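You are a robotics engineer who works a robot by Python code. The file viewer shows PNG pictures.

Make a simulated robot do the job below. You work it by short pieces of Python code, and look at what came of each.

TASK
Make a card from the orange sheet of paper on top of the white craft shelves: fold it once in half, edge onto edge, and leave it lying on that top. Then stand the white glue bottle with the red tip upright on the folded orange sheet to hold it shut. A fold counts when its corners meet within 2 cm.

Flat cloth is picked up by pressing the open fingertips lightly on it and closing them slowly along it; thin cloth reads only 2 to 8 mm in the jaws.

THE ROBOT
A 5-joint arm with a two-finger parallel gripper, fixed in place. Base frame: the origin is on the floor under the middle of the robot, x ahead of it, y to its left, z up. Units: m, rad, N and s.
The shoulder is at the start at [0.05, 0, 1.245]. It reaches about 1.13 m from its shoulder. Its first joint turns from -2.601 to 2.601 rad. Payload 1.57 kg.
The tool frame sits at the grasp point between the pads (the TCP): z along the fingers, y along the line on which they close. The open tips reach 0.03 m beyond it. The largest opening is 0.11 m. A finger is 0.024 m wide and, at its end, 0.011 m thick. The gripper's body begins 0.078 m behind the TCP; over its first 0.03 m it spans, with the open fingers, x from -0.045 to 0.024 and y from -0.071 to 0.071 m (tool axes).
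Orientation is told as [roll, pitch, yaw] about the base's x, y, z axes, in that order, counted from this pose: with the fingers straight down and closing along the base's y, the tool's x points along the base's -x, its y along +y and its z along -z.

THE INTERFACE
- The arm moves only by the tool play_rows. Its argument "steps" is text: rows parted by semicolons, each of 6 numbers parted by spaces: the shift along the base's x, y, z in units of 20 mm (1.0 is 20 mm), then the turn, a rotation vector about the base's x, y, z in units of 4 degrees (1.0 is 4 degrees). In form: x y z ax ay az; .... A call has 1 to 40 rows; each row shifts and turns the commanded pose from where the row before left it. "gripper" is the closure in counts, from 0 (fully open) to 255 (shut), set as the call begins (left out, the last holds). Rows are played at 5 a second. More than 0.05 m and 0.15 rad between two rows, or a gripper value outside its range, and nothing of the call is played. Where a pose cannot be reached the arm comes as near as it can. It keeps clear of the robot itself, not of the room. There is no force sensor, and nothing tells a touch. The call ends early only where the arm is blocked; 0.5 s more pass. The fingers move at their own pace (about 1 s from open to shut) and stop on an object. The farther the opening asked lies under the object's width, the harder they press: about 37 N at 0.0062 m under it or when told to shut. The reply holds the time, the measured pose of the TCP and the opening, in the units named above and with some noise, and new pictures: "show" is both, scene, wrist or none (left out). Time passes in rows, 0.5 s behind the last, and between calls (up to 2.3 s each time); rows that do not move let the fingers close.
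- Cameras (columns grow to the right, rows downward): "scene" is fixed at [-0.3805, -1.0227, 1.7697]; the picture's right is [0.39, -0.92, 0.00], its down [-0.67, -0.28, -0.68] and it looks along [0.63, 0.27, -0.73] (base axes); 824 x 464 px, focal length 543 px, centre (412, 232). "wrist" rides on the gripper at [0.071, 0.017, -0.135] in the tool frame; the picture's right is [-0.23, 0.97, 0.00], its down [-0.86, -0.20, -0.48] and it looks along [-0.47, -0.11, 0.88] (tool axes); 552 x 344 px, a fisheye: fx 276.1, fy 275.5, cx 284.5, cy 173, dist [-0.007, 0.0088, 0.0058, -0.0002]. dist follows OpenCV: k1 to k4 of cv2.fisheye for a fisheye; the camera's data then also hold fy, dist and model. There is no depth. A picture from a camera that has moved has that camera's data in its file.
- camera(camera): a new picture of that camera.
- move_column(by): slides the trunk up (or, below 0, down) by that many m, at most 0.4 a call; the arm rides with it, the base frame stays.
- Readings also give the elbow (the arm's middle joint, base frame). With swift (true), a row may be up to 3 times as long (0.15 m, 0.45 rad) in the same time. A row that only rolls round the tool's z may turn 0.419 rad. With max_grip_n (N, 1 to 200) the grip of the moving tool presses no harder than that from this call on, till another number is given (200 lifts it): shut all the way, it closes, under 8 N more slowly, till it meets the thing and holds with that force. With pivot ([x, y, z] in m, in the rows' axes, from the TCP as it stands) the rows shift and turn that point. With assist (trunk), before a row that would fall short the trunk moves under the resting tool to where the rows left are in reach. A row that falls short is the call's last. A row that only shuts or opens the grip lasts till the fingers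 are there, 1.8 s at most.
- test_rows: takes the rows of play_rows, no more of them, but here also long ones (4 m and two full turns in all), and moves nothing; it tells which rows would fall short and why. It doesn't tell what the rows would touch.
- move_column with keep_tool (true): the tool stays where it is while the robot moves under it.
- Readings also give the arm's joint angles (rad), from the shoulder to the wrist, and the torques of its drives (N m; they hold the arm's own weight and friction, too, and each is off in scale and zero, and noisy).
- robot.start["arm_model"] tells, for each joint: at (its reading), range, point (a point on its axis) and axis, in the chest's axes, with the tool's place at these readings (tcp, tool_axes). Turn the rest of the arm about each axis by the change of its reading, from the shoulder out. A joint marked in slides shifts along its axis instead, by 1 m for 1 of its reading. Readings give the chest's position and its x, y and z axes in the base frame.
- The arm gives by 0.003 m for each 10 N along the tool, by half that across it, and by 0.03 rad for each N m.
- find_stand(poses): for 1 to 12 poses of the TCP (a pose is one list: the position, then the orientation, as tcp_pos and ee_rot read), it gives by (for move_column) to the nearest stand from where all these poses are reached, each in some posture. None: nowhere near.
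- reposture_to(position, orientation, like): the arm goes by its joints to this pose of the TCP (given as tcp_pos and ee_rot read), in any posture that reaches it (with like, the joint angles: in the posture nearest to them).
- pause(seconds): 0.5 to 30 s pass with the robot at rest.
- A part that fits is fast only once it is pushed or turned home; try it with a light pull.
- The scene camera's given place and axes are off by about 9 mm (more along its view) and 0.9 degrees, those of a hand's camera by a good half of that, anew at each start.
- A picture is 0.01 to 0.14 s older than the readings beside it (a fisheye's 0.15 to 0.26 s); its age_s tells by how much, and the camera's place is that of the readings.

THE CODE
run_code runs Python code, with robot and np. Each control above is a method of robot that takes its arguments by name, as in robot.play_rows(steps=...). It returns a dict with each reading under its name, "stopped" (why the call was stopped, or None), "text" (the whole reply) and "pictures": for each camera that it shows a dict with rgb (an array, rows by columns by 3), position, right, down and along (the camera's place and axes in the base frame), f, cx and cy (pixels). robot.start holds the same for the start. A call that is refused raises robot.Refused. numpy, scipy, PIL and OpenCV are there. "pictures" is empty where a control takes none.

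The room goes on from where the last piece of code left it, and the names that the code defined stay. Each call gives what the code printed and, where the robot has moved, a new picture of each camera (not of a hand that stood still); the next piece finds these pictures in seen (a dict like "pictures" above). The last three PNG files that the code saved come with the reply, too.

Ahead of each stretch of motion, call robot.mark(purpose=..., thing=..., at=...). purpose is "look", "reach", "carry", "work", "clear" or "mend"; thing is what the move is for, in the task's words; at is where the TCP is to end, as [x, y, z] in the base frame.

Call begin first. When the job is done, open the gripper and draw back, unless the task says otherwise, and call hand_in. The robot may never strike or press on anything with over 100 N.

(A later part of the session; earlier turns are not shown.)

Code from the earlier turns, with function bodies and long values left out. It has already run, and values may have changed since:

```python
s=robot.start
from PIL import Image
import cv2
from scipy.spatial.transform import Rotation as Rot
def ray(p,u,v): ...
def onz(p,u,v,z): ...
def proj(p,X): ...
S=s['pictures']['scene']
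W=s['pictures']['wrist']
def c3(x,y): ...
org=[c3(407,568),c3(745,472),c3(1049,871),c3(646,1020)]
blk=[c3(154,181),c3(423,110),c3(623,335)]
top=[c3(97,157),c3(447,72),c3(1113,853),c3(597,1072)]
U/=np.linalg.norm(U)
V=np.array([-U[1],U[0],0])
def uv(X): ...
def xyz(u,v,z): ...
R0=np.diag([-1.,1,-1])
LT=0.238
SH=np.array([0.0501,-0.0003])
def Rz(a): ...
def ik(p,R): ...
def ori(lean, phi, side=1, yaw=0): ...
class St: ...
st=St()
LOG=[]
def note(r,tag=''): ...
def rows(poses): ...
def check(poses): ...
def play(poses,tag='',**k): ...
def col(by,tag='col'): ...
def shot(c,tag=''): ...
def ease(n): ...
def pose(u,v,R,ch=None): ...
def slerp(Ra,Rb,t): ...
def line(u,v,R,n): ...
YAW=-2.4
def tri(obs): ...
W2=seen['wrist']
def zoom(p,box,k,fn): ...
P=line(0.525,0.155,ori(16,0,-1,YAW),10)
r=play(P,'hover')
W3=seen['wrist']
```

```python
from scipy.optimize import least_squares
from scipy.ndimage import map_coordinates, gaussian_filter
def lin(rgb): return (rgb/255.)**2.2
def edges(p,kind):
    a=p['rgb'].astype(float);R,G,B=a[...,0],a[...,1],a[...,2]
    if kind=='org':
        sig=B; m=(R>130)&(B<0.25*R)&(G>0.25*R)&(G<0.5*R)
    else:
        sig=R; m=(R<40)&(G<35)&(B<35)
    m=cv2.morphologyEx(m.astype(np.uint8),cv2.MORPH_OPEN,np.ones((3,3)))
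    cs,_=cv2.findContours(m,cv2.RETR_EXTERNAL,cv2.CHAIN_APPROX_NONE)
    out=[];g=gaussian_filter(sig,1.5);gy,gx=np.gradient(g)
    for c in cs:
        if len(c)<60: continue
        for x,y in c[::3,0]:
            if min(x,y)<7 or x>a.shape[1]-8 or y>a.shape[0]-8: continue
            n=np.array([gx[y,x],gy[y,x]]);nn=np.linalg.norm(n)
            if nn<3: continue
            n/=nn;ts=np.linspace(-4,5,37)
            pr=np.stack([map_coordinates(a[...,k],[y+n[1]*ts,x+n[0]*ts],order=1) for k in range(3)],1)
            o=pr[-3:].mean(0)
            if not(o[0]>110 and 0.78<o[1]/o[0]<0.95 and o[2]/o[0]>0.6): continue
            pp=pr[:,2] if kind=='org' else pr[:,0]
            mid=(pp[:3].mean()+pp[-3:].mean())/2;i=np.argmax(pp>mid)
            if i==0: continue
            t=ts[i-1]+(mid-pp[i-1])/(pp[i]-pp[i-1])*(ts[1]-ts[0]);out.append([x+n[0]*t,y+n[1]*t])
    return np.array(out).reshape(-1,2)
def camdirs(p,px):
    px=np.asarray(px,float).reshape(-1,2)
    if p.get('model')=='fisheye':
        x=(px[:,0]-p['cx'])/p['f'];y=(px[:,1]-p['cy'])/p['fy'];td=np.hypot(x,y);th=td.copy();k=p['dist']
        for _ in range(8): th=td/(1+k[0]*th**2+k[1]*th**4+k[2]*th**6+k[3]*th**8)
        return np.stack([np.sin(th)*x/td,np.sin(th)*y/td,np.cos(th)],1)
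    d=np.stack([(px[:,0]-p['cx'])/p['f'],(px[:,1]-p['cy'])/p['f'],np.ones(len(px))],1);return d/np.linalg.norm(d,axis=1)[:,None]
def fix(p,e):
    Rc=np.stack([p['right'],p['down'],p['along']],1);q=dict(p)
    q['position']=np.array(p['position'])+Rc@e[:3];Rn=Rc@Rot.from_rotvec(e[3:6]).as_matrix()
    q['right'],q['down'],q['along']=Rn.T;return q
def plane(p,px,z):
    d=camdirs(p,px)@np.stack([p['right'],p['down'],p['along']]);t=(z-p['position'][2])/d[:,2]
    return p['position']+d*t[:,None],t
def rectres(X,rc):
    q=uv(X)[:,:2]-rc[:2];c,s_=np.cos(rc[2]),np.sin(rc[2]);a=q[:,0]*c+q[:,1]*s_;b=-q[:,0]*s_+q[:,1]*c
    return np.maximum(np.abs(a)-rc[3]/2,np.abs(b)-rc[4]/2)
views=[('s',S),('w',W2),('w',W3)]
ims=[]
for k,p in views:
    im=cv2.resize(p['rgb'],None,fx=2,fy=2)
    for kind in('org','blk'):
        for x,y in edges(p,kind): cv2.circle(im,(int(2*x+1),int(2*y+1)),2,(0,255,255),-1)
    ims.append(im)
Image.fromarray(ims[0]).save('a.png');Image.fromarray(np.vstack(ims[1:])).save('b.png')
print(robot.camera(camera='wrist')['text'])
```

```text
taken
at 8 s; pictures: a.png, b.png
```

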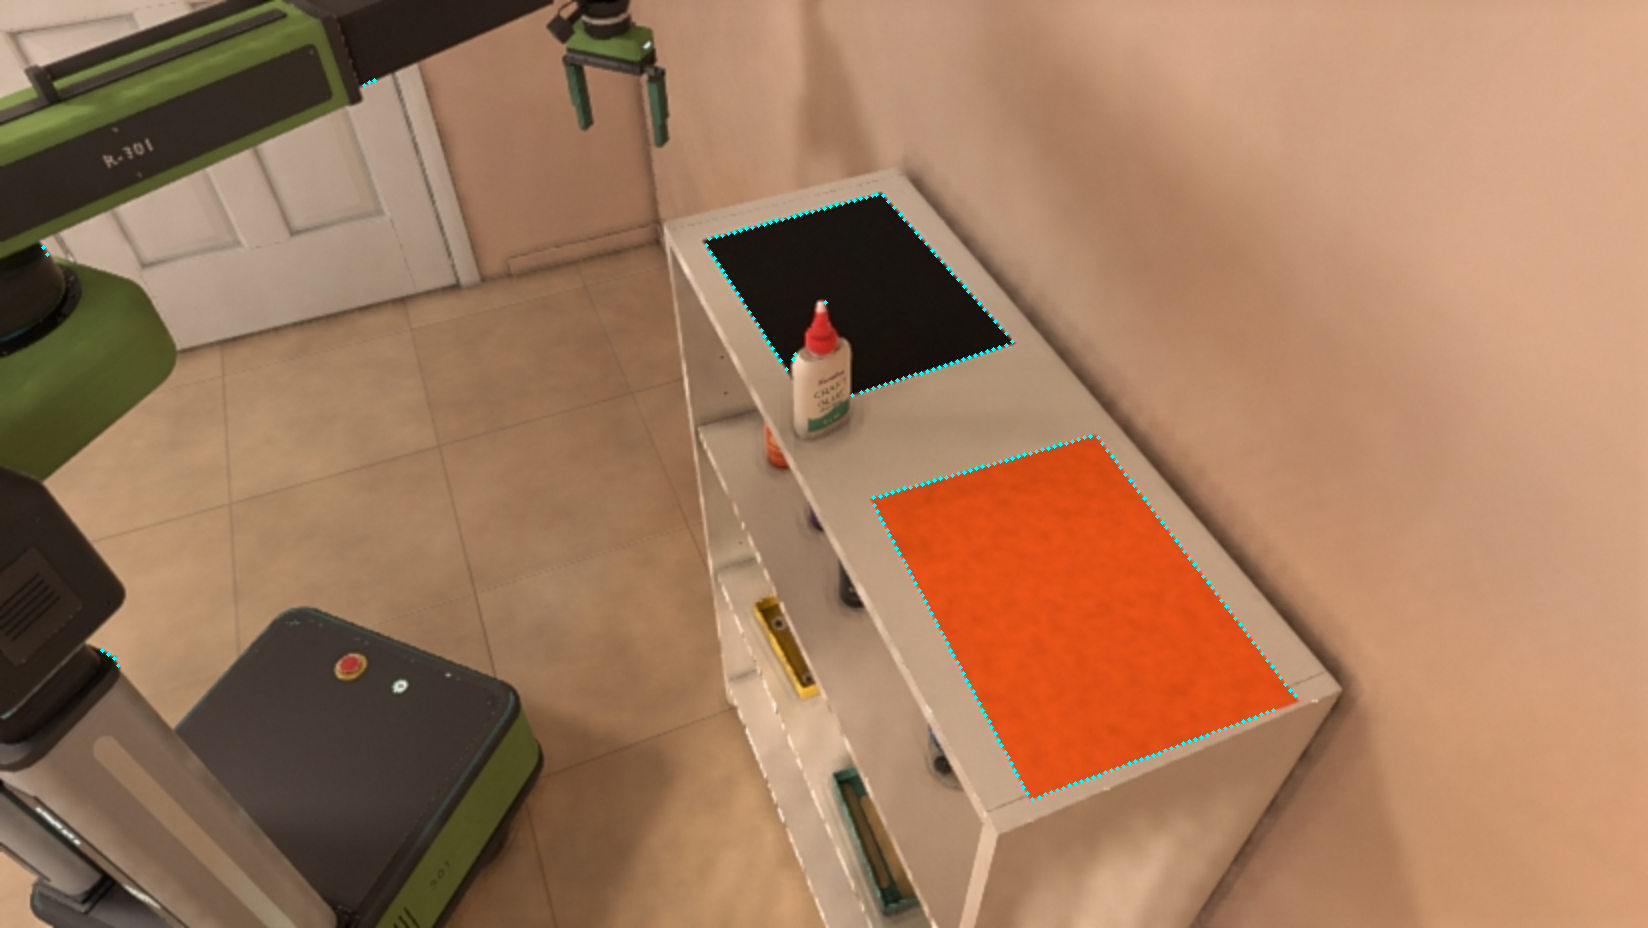

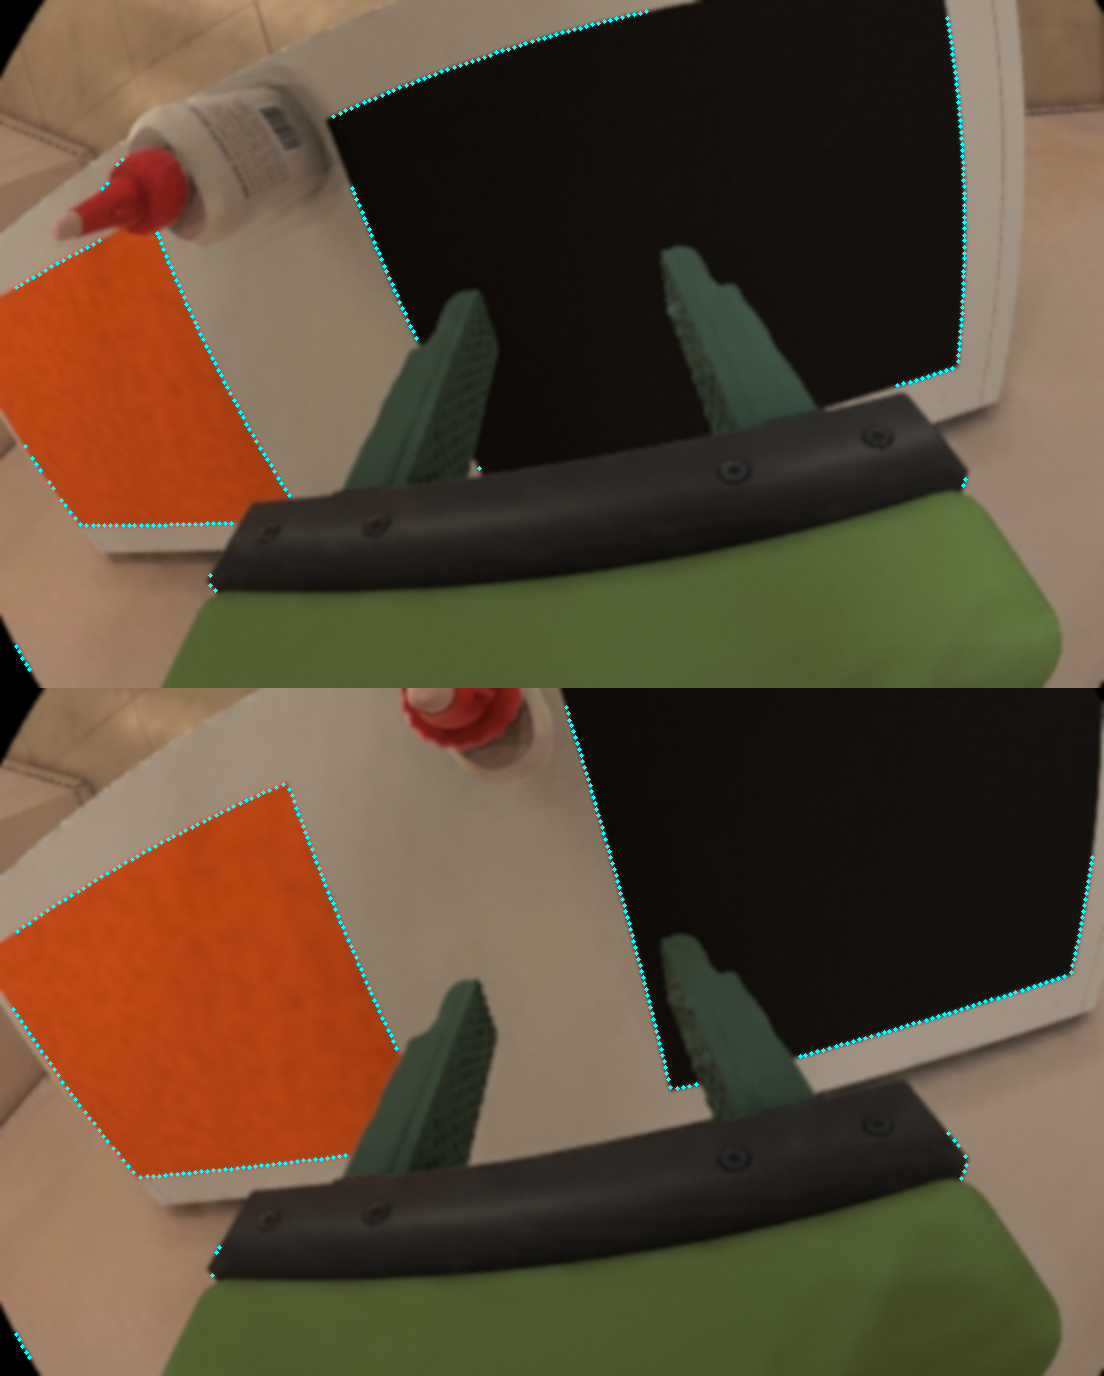

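```python
def toolR(r): return Rot.from_euler('xyz',r['ee_rot']).as_matrix()@R0
# wrist camera in the tool frame
acc=[]
for tag,r_ in LOG[-1:]: pass
Rt=toolR(s);Wt=dict(W);Wt['position']=Rt.T@(W['position']-np.array(s['tcp_pos']))
for k in('right','down','along'): Wt[k]=Rt.T@W[k]
print(Wt['position'],Wt['right'],Wt['down'],Wt['along'])
Wt['position']=np.array([0.071,0.017,-0.135])
FT=[((.012,-.03005,.03),(239,144.7)),((-.012,-.03005,.03),(248.7,173)),((.012,.03005,.03),(330.3,125.7)),((-.012,.03005,.03),(334,153.7)),
    ((.012,-.055,.03),(204.8,153.8)),((-.012,-.055,.03),(215.3,180.8)),((.012,.055,.03),(367.8,119.8)),((-.012,.055,.03),(369.8,148.8))]
FX=np.array([f[0] for f in FT]);FP=np.array([f[1] for f in FT]);print((proj(Wt,FX)-FP).round(1))
def BA(views,wf=1/1.5,x0=None):
    nw=sum(k=='w' for k,_ in views)
    E=[[edges(p,'org'),edges(p,'blk')] for k,p in views]
    x=np.r_[1.05,0.635,0.155,-0.04,0.303,0.229,0.2,0.15,0.035,0.303,0.229,np.zeros(12),np.zeros(6*nw)]
    def res(x,keep=None,thr=None):
        out=[];ks=[];iw=0;n=0
        for (k,p),Ee in zip(views,E):
            if k=='s': q=fix(p,x[11:17])
            else: q=fix(p,x[17:23]+x[23+6*iw:29+6*iw]);iw+=1
            for e,rc in zip(Ee,(x[1:6],x[6:11])):
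                if len(e)==0: continue
                X,t=plane(q,e,x[0]);rr=rectres(X,rc)
                if thr: ks.append(np.abs(rr)<thr)
                else: out.append((rr/t*p['f'])[keep[n]]/1.5)
                n+=1
        if thr: return ks
        out+= [x[11:14]/0.008,x[14:17]/0.012,x[17:20]/0.004,x[20:23]/0.007,(x[23:].reshape(-1,6)/np.array([.0006]*3+[.002]*3)).ravel(),(proj(fix(Wt,x[17:23]),FX)-FP).ravel()*wf]
        return np.concatenate(out)
    for thr in(0.03,0.01,0.004):
        keep=res(x,thr=thr);so=least_squares(res,x,args=(keep,),loss='soft_l1',x_scale=0.01);x=so.x
    C=np.linalg.inv(so.jac.T@so.jac)
    print('ZT',x[0],'+-',np.sqrt(C[0,0]),'rms',np.sqrt(np.mean(so.fun**2)));print('org',x[1:6],'blk',x[6:11]);print('eS',x[11:17],'eW',x[17:23]);print((proj(fix(Wt,x[17:23]),FX)-FP).round(1).ravel())
    return x
x=BA(views);x=BA(views,wf=0.01)
```

```text
[ 0.0726  0.0149 -0.1363] [-0.2266  0.9739  0.0003] [-0.8567 -0.1992 -0.4758] [-0.4634 -0.1082  0.8796]
[[-4.1 -0.1]
 [-3.4  2.8]
 [-4.4 -1. ]
 [-2.2  4.3]
 [-4.2 -0.9]
 [-3.   1.9]
 [-4.1 -2.5]
 [-2.2  2. ]]
ZT 1.0485639643485696 +- 0.0027256726814056894 rms 0.2098450439630436
org [ 0.6507  0.1559 -0.0512  0.3036  0.228 ] blk [0.212  0.1565 0.0242 0.303  0.227 ]
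eS [ 0.0081  0.0077 -0.0136  0.0023  0.0036  0.0094] eW [-0.0017  0.0013 -0.0019  0.0041 -0.003  -0.0082]
[-0.  -1.   0.2  1.8 -1.1 -1.   0.7  4.1 -0.1 -2.2  0.7  0.6 -1.3 -2.
  0.3  2.1]
ZT 1.0473196406250787 +- 0.004516796033810708 rms 0.14458748377947642
org [ 0.6467  0.1568 -0.0499  0.3039  0.2281] blk [0.2076 0.1569 0.0254 0.3033 0.2272]
eS [ 0.0079  0.0059 -0.0107  0.0025  0.0028  0.0084] eW [ 0.0025  0.0001 -0.0014  0.0045 -0.0023 -0.0092]
[-6.5  0.7 -6.   3.5 -7.5  0.7 -5.4  5.9 -6.2 -0.5 -5.2  2.2 -7.2 -0.5
 -5.4  3.8]
at 8 s; pictures: none, as the robot has not moved
```

```python
x=BA(views);eS=x[11:17].copy();eW=x[17:23].copy();ZT=x[0];RC=x[1:6].copy()
def fk(q,ch):
    R=Rz(-q[0])@Rot.from_euler('XYZ',[q[4],-(q[5]+np.pi/2),-q[6]]).as_matrix()@R0
    w=np.r_[SH+(0.52+q[3])*np.array([np.cos(q[0]),-np.sin(q[0])]),ch];return w+LT*R[:,2],R
def sync(r):
    R=toolR(r);p=np.array(r['tcp_pos']);st.R=R;st.p=np.r_[p[:2],st.ch+LT*R[2,2]]
pf,Rf=fk(r['joint angles'],st.ch);print(pf,r['tcp_pos'],np.degrees(Rot.from_matrix(Rf@toolR(r).T).as_rotvec()))
sync(r);YAW=np.degrees(RC[2])
RP=ori(20,0,-1,YAW)
P=line(0.541,0.155,RP,11);check(P)
robot.mark(purpose='reach',thing='orange sheet of paper',at=xyz(0.541,0.155,1.08).tolist())
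r=play(P,'hover');print(r['text'])
```

```text
ZT 1.0485639643485696 +- 0.0027256726814056894 rms 0.2098450439630436
org [ 0.6507  0.1559 -0.0512  0.3036  0.228 ] blk [0.212  0.1565 0.0242 0.303  0.227 ]
eS [ 0.0081  0.0077 -0.0136  0.0023  0.0036  0.0094] eW [-0.0017  0.0013 -0.0019  0.0041 -0.003  -0.0082]
[-0.  -1.   0.2  1.8 -1.1 -1.   0.7  4.1 -0.1 -2.2  0.7  0.6 -1.3 -2.
  0.3  2.1]
[ 0.3538 -0.8184  1.1585] [0.3537, -0.8196, 1.1592] [ 0.0478 -0.0536 -0.0075]
q min [ 1.2339  0.3276  0.0551 -1.4545 -0.6052  1.3947] max [ 1.402   0.3684  0.1958 -1.28   -0.4211  1.3947]
every row is in reach
hover t 10.7 stop None uvz [0.5145 0.1524 1.1688] cmd [0.541  0.155  1.1711] dR [1.47 1.29 0.17] op 0.0601 ch 1.3959
   q [1.375, 0.0, 0.0, 0.358, 0.171, -1.306, -0.576] tq [0.18, -0.06, -0.01, -0.34, 0.13, 0.38, 0.04]
clock: 10.7
tcp_pos: [0.2712, -0.9152, 1.1688]
ee_rot: [0.001, -0.315, -0.823]
opening: 0.0601
joint angles: [1.375, 0.0, 0.0, 0.358, 0.171, -1.306, -0.576]
joint torques: [0.18, -0.06, -0.01, -0.34, 0.13, 0.38, 0.04]
elbow: [0.2004, -0.7644, 1.3962]
out of reach, approached as far as the arm can: row 9 (row 9: the arm is stretched; short by 0.015 m and 0.017 rad)
joints allow a turn about the tool's z of: [3.491, -2.443]
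trunk travel left (down, up): [-0.89, 0.08]
chest position: [-0.0003, -0.0007, 1.3959]
chest axes: [[1.0, 0.0, 0.0002], [0.0, 1.0, 0.0], [-0.0002, 0.0, 1.0]]
at 11 s; pictures: scene, wrist
```

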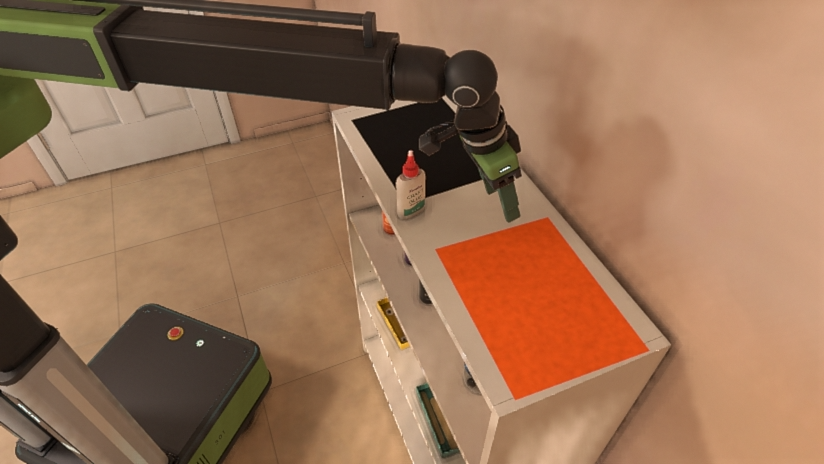

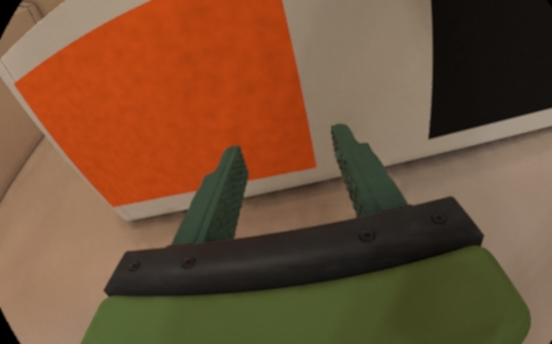

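```python
W4=seen['wrist'];sync(r)
q=r['joint angles'];rad=np.array([np.cos(q[0]),-np.sin(q[0]),0])
for d in(0.002,0.005,0.01,0.02,0.025,0.03,0.04):
    print(d,robot.test_rows(steps=rows([(st.p+rad*d,st.R)]))['text'][:150])
for dz in(-0.012,-0.008,-0.006,-0.004,-0.002,0.002,0.004,0.006,0.008,0.012):
    print('dz',dz,robot.test_rows(steps=rows([(st.p+np.array([0,0,dz]),st.R)]))['text'][:150])
views.append(('w',W4));x=BA(views)
```

```text
0.002 every row is in reach
0.005 every row is in reach
0.01 every row is in reach
0.02 every row is in reach
0.025 would fall short: row 1 (row 1: joint 2 at its end (1 is at the shoulder); short by 0.006 m and 0.0 rad; no clear posture reaches the last pose from h
0.03 would fall short: row 1 (row 1: joint 2 at its end (1 is at the shoulder); short by 0.011 m and 0.0 rad; no clear posture reaches the last pose from h
0.04 would fall short: row 1 (row 1: joint 2 at its end (1 is at the shoulder); short by 0.021 m and 0.0 rad; no clear posture reaches the last pose from h
dz -0.012 would fall short: row 1 (row 1: the arm is stretched; short by 0.012 m and 0.0 rad; no clear posture reaches the last pose from here; with assist the 
dz -0.008 would fall short: row 1 (row 1: the arm is stretched; short by 0.008 m and 0.0 rad; no clear posture reaches the last pose from here; with assist the 
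dz -0.006 would fall short: row 1 (row 1: the arm is stretched; short by 0.006 m and 0.0 rad; no clear posture reaches the last pose from here; with assist the 
dz -0.004 would fall short: row 1 (row 1: the arm is stretched; short by 0.004 m and 0.0 rad; no clear posture reaches the last pose from here; with assist the 
dz -0.002 every row is in reach
dz 0.002 every row is in reach
dz 0.004 would fall short: row 1 (row 1: the arm is stretched; short by 0.004 m and 0.0 rad; no clear posture reaches the last pose from here; with assist the 
dz 0.006 would fall short: row 1 (row 1: the arm is stretched; short by 0.006 m and 0.0 rad; no clear posture reaches the last pose from here; with assist the 
dz 0.008 would fall short: row 1 (row 1: the arm is stretched; short by 0.008 m and 0.0 rad; no clear posture reaches the last pose from here; with assist the 
dz 0.012 would fall short: row 1 (row 1: the arm is stretched; short by 0.012 m and 0.0 rad; no clear posture reaches the last pose from here; with assist the 
ZT 1.051419997866077 +- 0.0018021873002056483 rms 0.20414161809738207
org [ 0.6463  0.1535 -0.0552  0.3004  0.2254] blk [0.2127 0.1558 0.0207 0.2995 0.2245]
eS [ 0.0043  0.0038 -0.0033  0.002   0.0063  0.0123] eW [-0.0015  0.0008 -0.0018  0.0017 -0.0042 -0.0049]
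[-0.1 -0.9  0.3  1.9 -1.1 -1.1  0.8  4.  -0.1 -1.9  0.8  0.8 -1.3 -2.3
  0.3  1.9]
at 11 s; pictures: scene, wrist
```

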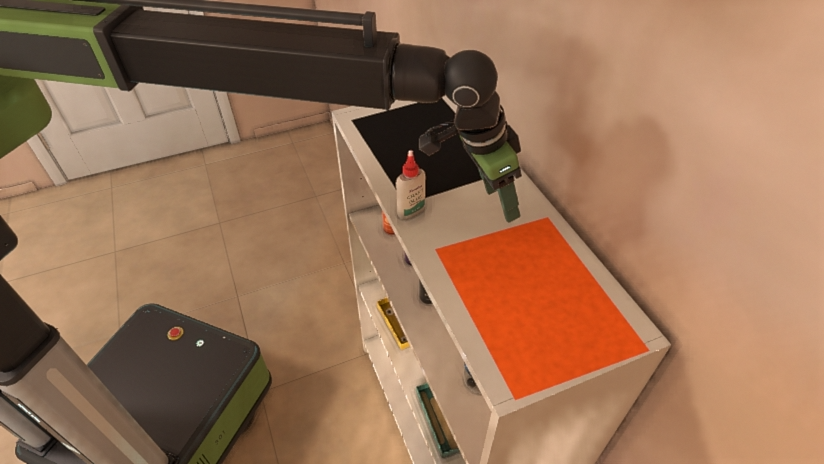

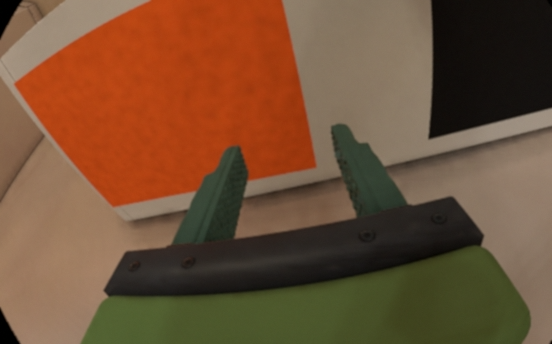

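```python
def ok(poses): return robot.test_rows(steps=rows(poses))['text'].startswith('every')
def window(p,R,n=6):
    out=[]
    for sg in(-1,1):
        lo,hi=0,0.008
        for _ in range(n):
            m=(lo+hi)/2
            if ok([(p+np.array([0,0,sg*m]),R)]): lo=m
            else: hi=m
        out.append(sg*(lo+hi)/2)
    return np.array(out)*1000
print('here',window(st.p,st.R))
for a in [(0.54,.155,ori(21,0,-1,YAW)),(0.4,.14,ori(0,0,-1,YAW)),(0.54,.155,ori(10,50,-1,YAW)),(0.54,.155,ori(45,0,-1,YAW))]:
    print(window(*pose(*a)))
```

```text
here [-3.0625  3.0625]
[-2.9375  2.4375]
[-2.1875  0.0625]
[-0.0625  0.0625]
[-0.0625  0.0625]
at 11 s; pictures: scene, wrist
```

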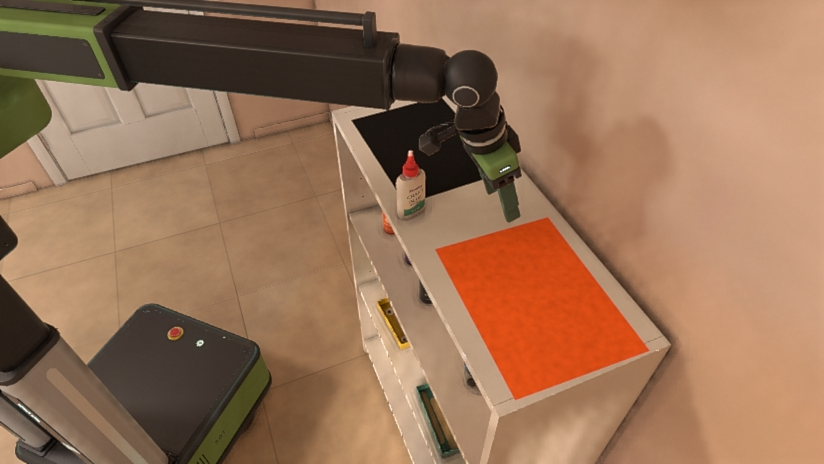

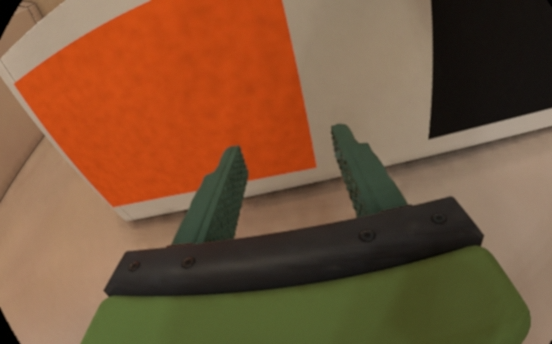

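```python
def windowP(P,n=7):
    out=[];p,R=P[-1]
    for sg in(-1,1):
        lo,hi=0,0.008
        for _ in range(n):
            m=(lo+hi)/2
            if ok(P+[(p+np.array([0,0,sg*m]),R)]): lo=m
            else: hi=m
        out.append(sg*(lo+hi)/2)
    return np.array(out)*1000
for a in [(0.54,.155,ori(21,0,-1,YAW)),(0.4,.14,ori(0,0,-1,YAW)),(0.54,.155,ori(10,50,-1,YAW)),(0.54,.155,ori(45,0,-1,YAW)),(0.3,.1,ori(0,-30,-1,YAW)),(0.2,.0,ori(-25,0,-1,YAW))]:
    P=line(*a,16);w=windowP(P);print(ok(P),w,w.mean())
```

```text
True [-3.0312  3.1562] 0.0625
True [-3.2813  2.7188] -0.2812500000000002
True [-2.8438  4.1562] 0.65625
True [-3.2813  3.5312] 0.12499999999999956
True [-4.0312  2.3438] -0.8437499999999998
False [-0.0312  0.0312] 0.0
at 11 s; pictures: scene, wrist
```

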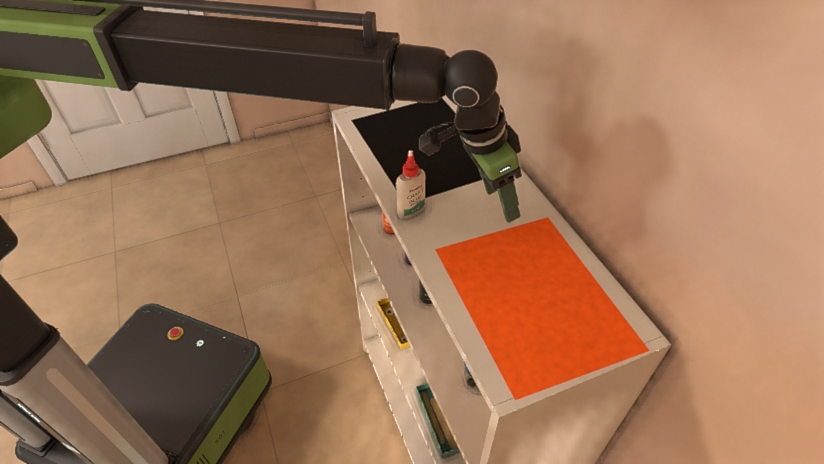

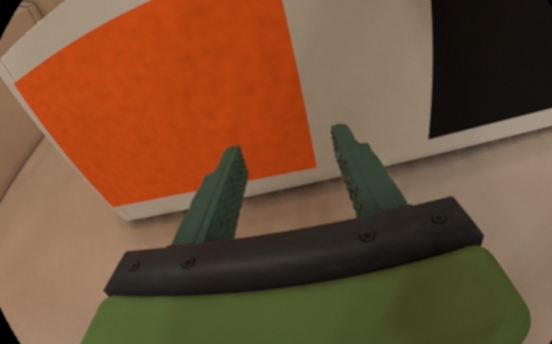

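```python
def calib(tests):
    # finds the tilt offset between my pose and the controller's from the centre of the height window
    A=[];b=[];u0,v0,_=uv(st.p)[0]
    for rv in tests:
        Rn=Rot.from_rotvec(np.radians(rv[0])*U-np.radians(rv[1])*V).as_matrix()@st.R
        w=st.p-LT*st.R[:,2];w=w-0.03*np.r_[(w[:2]-SH)/np.linalg.norm(w[:2]-SH),0]
        pn=uv(w+LT*Rn[:,2])[0];P=line(pn[0],pn[1],Rn,12)
        if not ok(P): print('skip',rv);continue
        m=windowP(P,8).mean()/1000;D=Rn@st.R.T
        A.append([LT*((D@np.cross(a,st.R[:,2]))[2]-np.cross(a,st.R[:,2])[2]) for a in(st.R[:,0],st.R[:,1])]);b.append(m)
    d,*_=np.linalg.lstsq(np.array(A),np.array(b),rcond=None);print('calib',d,np.array(b)*1000,(np.array(A)@d-b)*1000)
    return d
d=calib([(25,0),(-20,0),(0,30),(0,-25)])
st.R=Rot.from_rotvec(st.R[:,0]*d[0]+st.R[:,1]*d[1]).as_matrix()@st.R;st.p[2]=st.ch+LT*st.R[2,2]
pf,Rf=fk(r['joint angles'],st.ch);print('vs fk',np.degrees(Rot.from_matrix(Rf@st.R.T).as_rotvec()),pf-st.p)
YAW=-3.1;RP=ori(20,0,-1,YAW)
P=line(0.540,0.153,RP,3);check(P)
r=play(P,'hover');print(r['text'])
if 'out of reach' not in r['text']: r=col(-0.052)
```

```text
calib [ 0.0038 -0.0015] [0.5469 0.2656 0.8437 0.0625] [-0.4281 -0.3772 -0.3967 -0.4638]
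vs fk [ 0.2942 -0.1115  0.1376] [ 0.0002  0.0002 -0.0002]
q min [ 1.3813  0.3592  0.1742 -1.2954 -0.6024  1.3947] max [ 1.4022  0.3661  0.195  -1.2794 -0.5808  1.3947]
every row is in reach
hover t 11.8 stop None uvz [0.5403 0.1512 1.1708] cmd [0.54   0.153  1.1711] dR [ 0.12 -0.04  0.07] op 0.0601 ch 1.3941
   q [1.403, 0.0, 0.0, 0.367, 0.197, -1.281, -0.602] tq [0.42, -0.06, 0.01, 0.33, 0.31, 0.41, -0.04]
clock: 11.8
tcp_pos: [0.2523, -0.9328, 1.1708]
ee_rot: [0.002, -0.348, -0.828]
opening: 0.0601
joint angles: [1.403, 0.0, 0.0, 0.367, 0.197, -1.281, -0.602]
joint torques: [0.42, -0.06, 0.01, 0.33, 0.31, 0.41, -0.04]
elbow: [0.1826, -0.7744, 1.3931]
joints allow a turn about the tool's z of: [3.491, -2.269]
trunk travel left (down, up): [-0.89, 0.08]
chest position: [-0.0005, -0.0005, 1.3941]
chest axes: [[1.0, 0.0, 0.0002], [0.0, 1.0, 0.0], [-0.0002, 0.0, 1.0]]
col t 12.9 stop None uvz [0.5407 0.1516 1.1186] cmd [0.54   0.153  1.1191] dR [-0.05 -0.11 -0.01] op 0.0601 ch 1.3429
   q [1.403, 0.0, 0.0, 0.365, 0.197, -1.279, -0.602] tq [0.56, -0.04, 0.0, 0.33, 0.29, 0.32, -0.04]
at 13 s; pictures: scene, wrist
```

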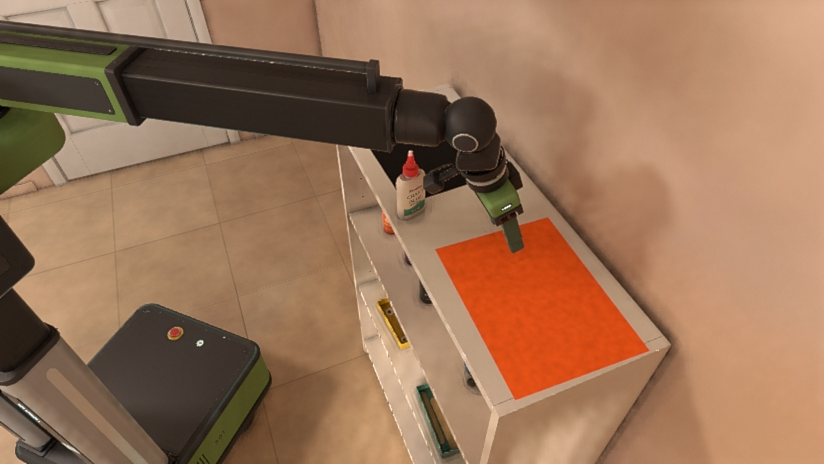

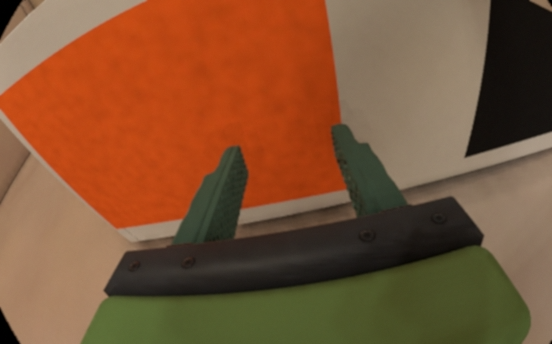

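```python
W5=seen['wrist'];views.append(('w',W5));x=BA(views)
eS=x[11:17].copy();eW=x[17:23].copy();ZT=x[0];RC=x[1:6].copy()
def tips(p,R,op):
    return np.array([p+R@np.array([sx*0.012,sy*(op/2+t),0.03]) for sy in(1,-1) for t in(0.011,0) for sx in(1,-1)])
print(uv(tips(np.array(r['tcp_pos']),toolR(r),0.0601)))
print('AB mid',RC[0]-RC[3]/2*np.cos(RC[2]),RC[1]-RC[3]/2*np.sin(RC[2]))
def overlay(p,e,X,fn,box=None,k=3):
    q=fix(p,e);im=cv2.resize(p['rgb'],None,fx=k,fy=k,interpolation=cv2.INTER_CUBIC)
    for a,b in proj(q,X): cv2.circle(im,(int((a+.5)*k),int((b+.5)*k)),2,(0,255,255),-1)
    if box: im=im[box[1]*k:box[3]*k,box[0]*k:box[2]*k]
    Image.fromarray(im).save(fn)
overlay(seen['scene'],eS,tips(np.array(r['tcp_pos']),toolR(r),0.0601),'a.png',(440,170,580,280),8)
```

```text
ZT 1.0503214678270132 +- 0.0016031638063237635 rms 0.20075475978877902
org [ 0.647   0.1547 -0.0534  0.3011  0.226 ] blk [0.2123 0.1563 0.0226 0.3005 0.2253]
eS [ 0.0059  0.0051 -0.0048  0.0024  0.0054  0.0107] eW [-0.0018  0.0008 -0.0017  0.0009 -0.0027 -0.0059]
[-0.1 -1.1  0.2  1.8 -1.  -1.2  0.8  3.9 -0.2 -2.1  0.7  0.7 -1.2 -2.3
  0.4  1.8]
[[0.4996 0.1528 1.0863]
 [0.5009 0.1754 1.0946]
 [0.5106 0.1523 1.0863]
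 [0.5118 0.1748 1.0946]
 [0.5816 0.1484 1.0863]
 [0.5828 0.1709 1.0945]
 [0.5706 0.149  1.0863]
 [0.5718 0.1715 1.0945]]
AB mid 0.4966833500300635 0.16269341373757074
at 13 s; pictures: a.png
```

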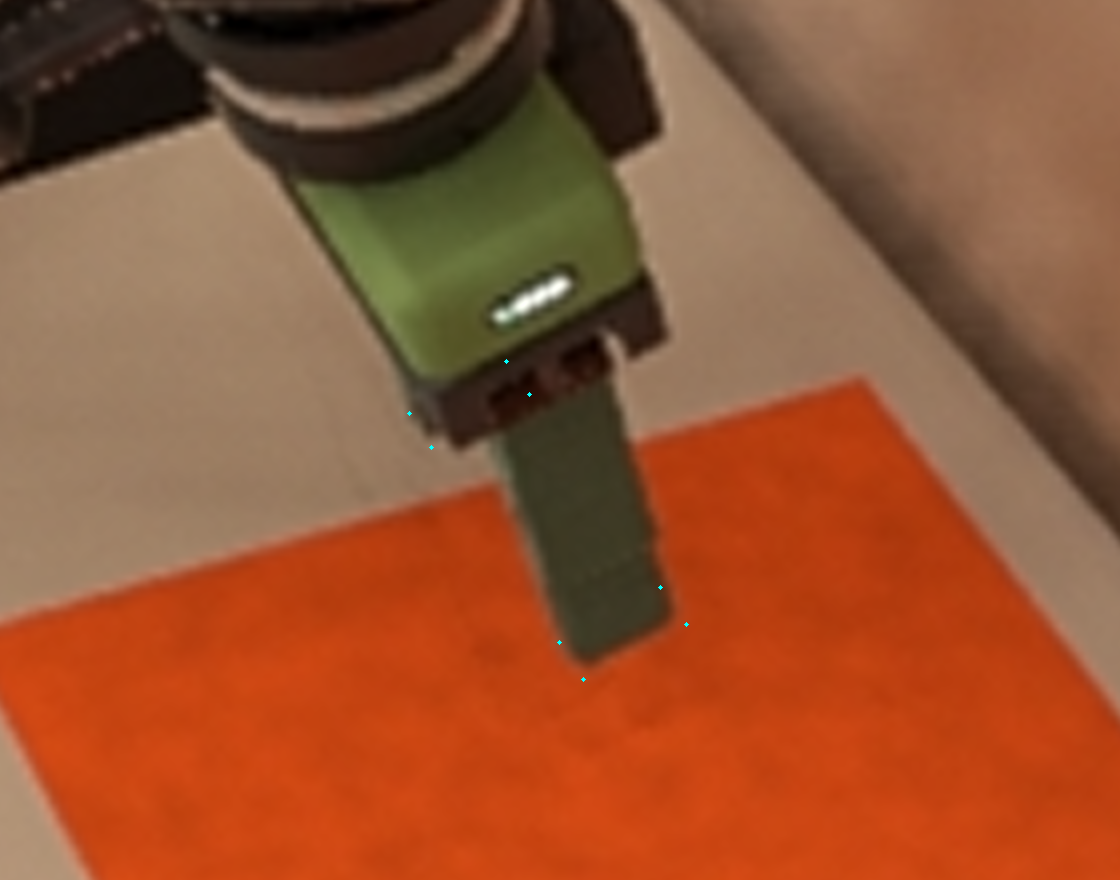

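```python
r=col(-0.037)
print(uv(tips(np.array(r['tcp_pos']),toolR(r),0.0601))[[0,4]])
```

```text
col t 13.9 stop None uvz [0.5405 0.1497 1.0829] cmd [0.54   0.153  1.0821] dR [-0.2  -0.11 -0.05] op 0.0601 ch 1.3046
   q [1.403, 0.0, 0.0, 0.365, 0.195, -1.278, -0.602] tq [-0.24, -0.01, -0.01, 1.0, 0.01, -0.26, 0.0]
[[0.4995 0.1511 1.0506]
 [0.5815 0.1466 1.0506]]
at 14 s; pictures: scene, wrist
```

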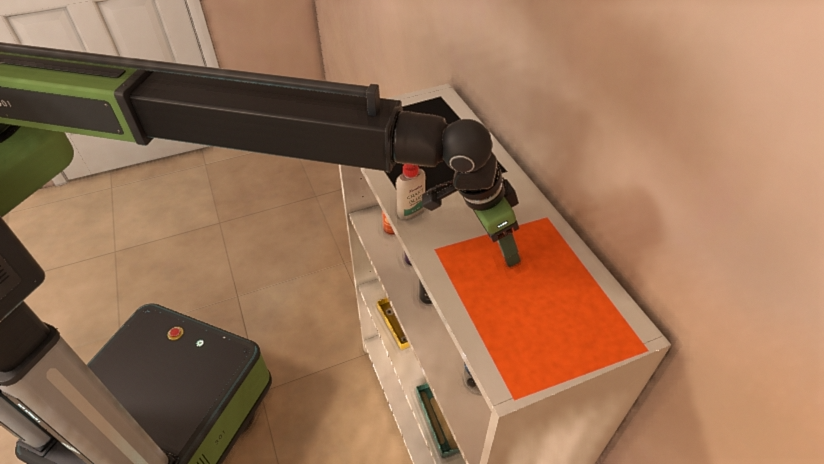

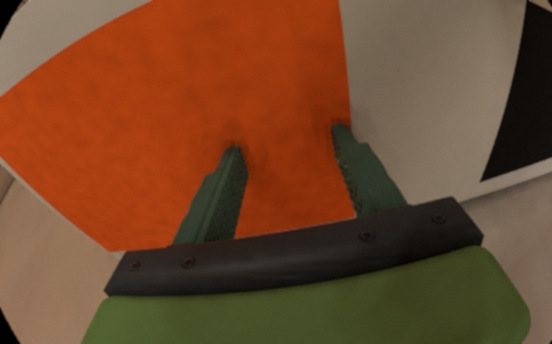

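```python
robot.mark(purpose='reach',thing='orange sheet of paper',at=st.p.tolist())
def grip(g,n=1,tag='grip',**k):
    r=robot.play_rows(steps=';'.join(['0 0 0 0 0 0']*n),gripper=g,**k);return note(r,tag)
r=grip(140);r=grip(165)
```

```text
grip t 14.8 stop None uvz [0.5404 0.1503 1.0829] cmd [0.54   0.153  1.0821] dR [ 0.01  0.08 -0.16] op 0.0479 ch 1.3067
   q [1.401, 0.0, 0.0, 0.367, 0.192, -1.279, -0.6] tq [-0.1, -0.01, 0.02, -0.62, 0.04, -0.37, -0.02]
grip t 15.3 stop None uvz [0.5405 0.1503 1.083 ] cmd [0.54   0.153  1.0821] dR [-0.08  0.   -0.16] op 0.0381 ch 1.3067
   q [1.403, 0.0, 0.0, 0.365, 0.194, -1.279, -0.6] tq [0.5, -0.01, -0.01, -0.12, -0.22, -0.24, -0.01]
at 15 s; pictures: scene, wrist
```

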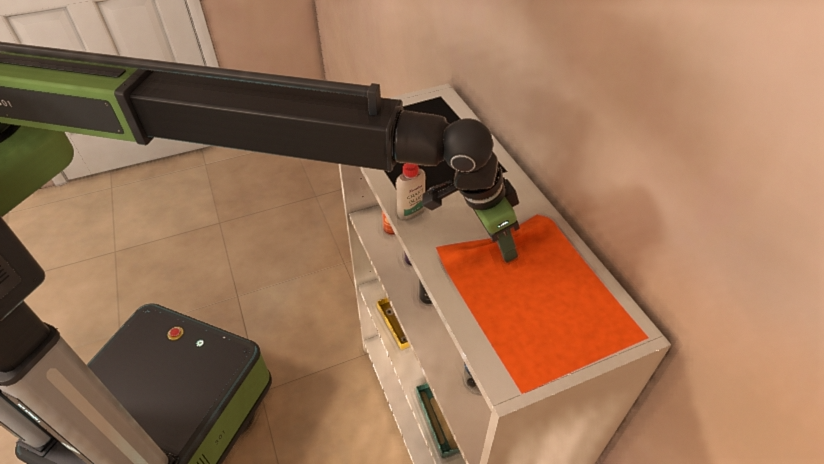

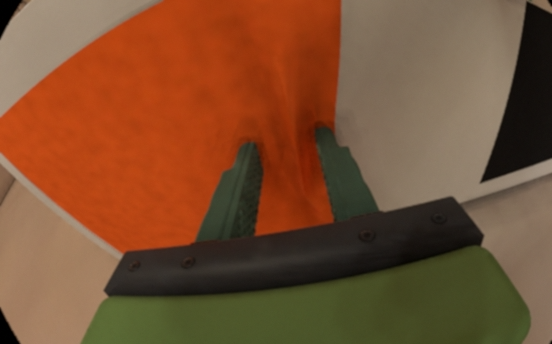

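```python
r=grip(190);r=grip(215);r=grip(255,2,max_grip_n=20)
def look(box=(380,120,700,440),k=4):
    zoom(shot('scene'),box,k,'a.png');zoom(shot('wrist'),(0,0,552,300),2,'b.png')
look((400,180,680,420),5)
```

```text
grip t 16.1 stop None uvz [0.5407 0.1502 1.083 ] cmd [0.54   0.153  1.0821] dR [-0.08  0.   -0.16] op 0.0263 ch 1.3067
   q [1.403, 0.0, 0.0, 0.365, 0.192, -1.279, -0.6] tq [-1.28, -0.02, -0.02, -0.72, 0.05, -0.31, 0.03]
grip t 16.8 stop None uvz [0.5407 0.1502 1.0829] cmd [0.54   0.153  1.0821] dR [-0.18  0.2  -0.24] op 0.017 ch 1.3067
   q [1.401, 0.0, 0.0, 0.365, 0.19, -1.278, -0.599] tq [-1.41, -0.02, 0.01, -0.57, 0.13, -0.32, 0.03]
grip t 18.4 stop None uvz [0.5396 0.1509 1.0835] cmd [0.54   0.153  1.0821] dR [ 0.04 -0.04 -0.06] op 0.0016 ch 1.3067
   q [1.401, 0.0, 0.0, 0.365, 0.194, -1.279, -0.599] tq [0.44, -0.06, -0.03, 0.98, -0.24, -0.03, 0.01]
at 18 s; pictures: scene, wrist, a.png, b.png
```

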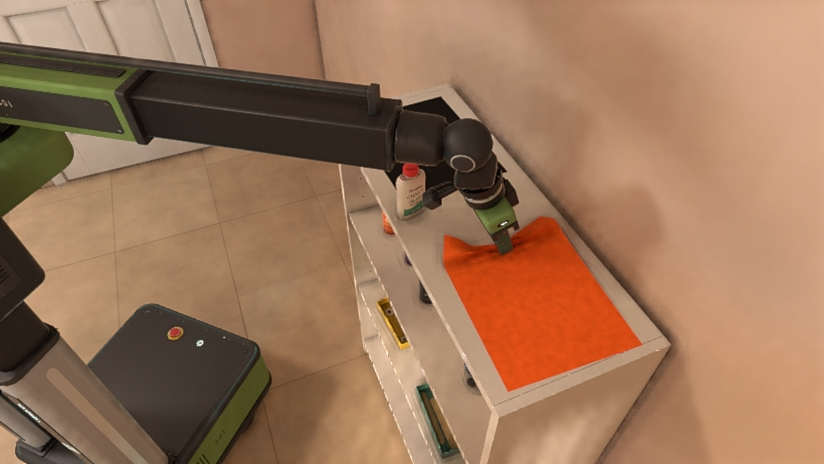

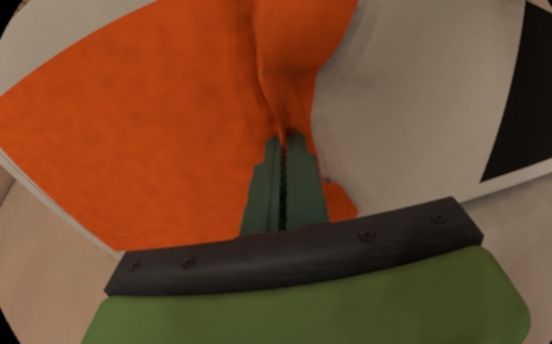

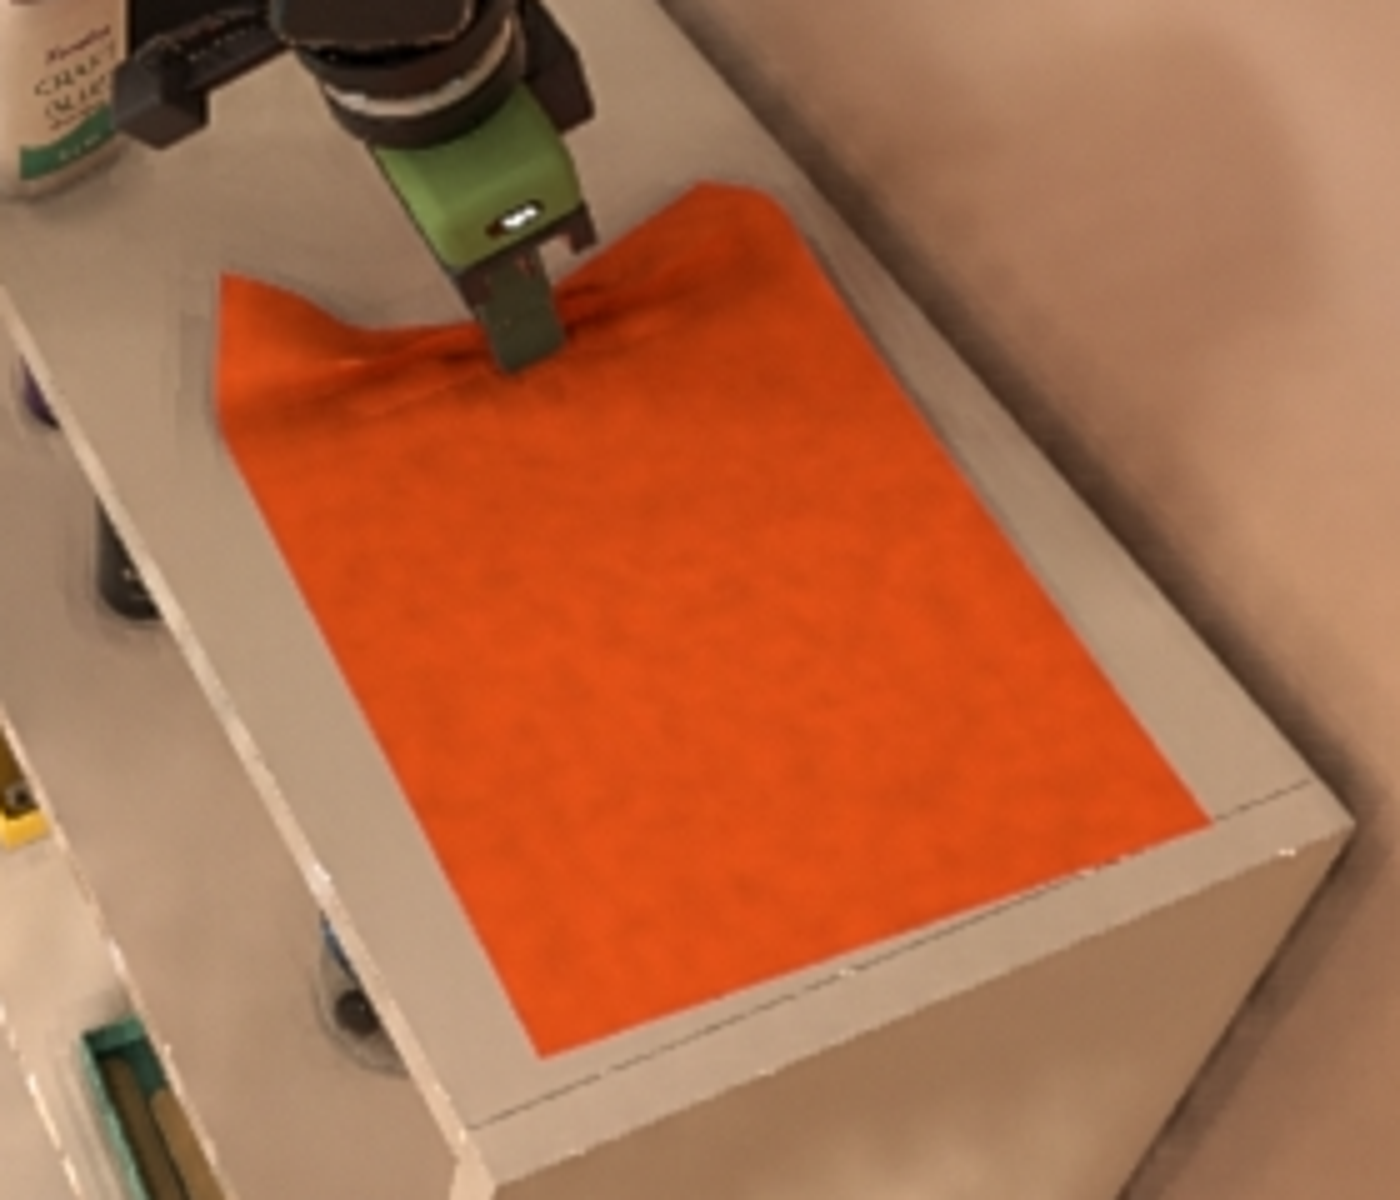

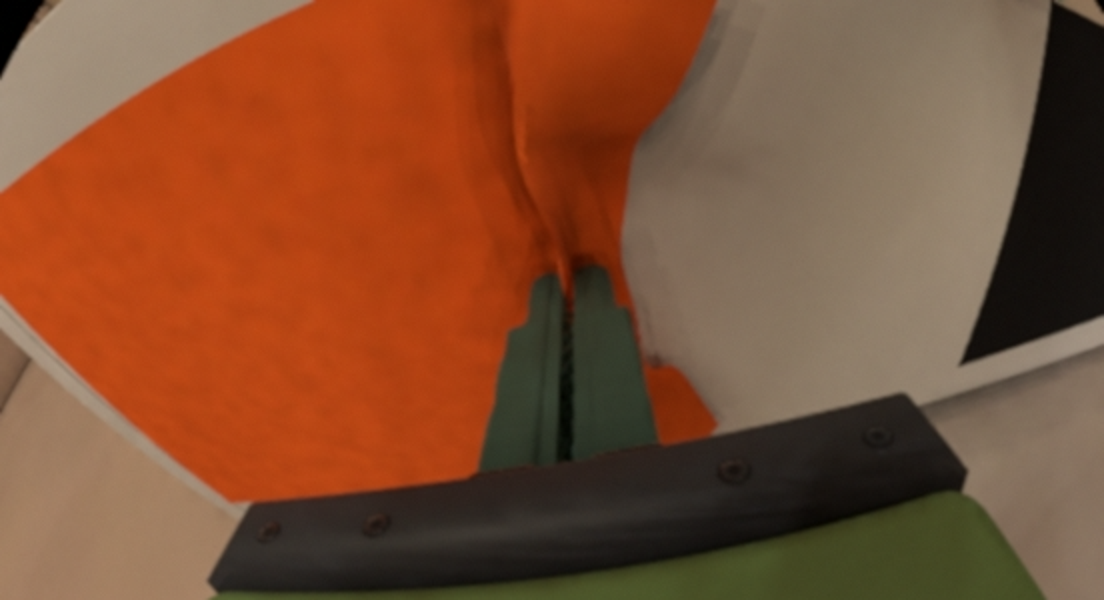

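```python
robot.mark(purpose='work',thing='orange sheet of paper',at=(st.p+np.array([0,0,0.165])).tolist())
r=col(0.165)
print(r['trunk travel left (down, up)'])
look((380,60,700,400),4)
```

```text
col t 20.7 stop None uvz [0.54   0.1524 1.2469] cmd [0.54   0.153  1.2471] dR [-0.03  0.04 -0.1 ] op 0.0016 ch 1.4707
   q [1.401, 0.0, 0.0, 0.365, 0.194, -1.278, -0.599] tq [-0.32, -0.01, 0.02, -0.19, 0.26, 0.28, 0.01]
[-0.966, 0.004]
at 21 s; pictures: scene, wrist, a.png, b.png
```

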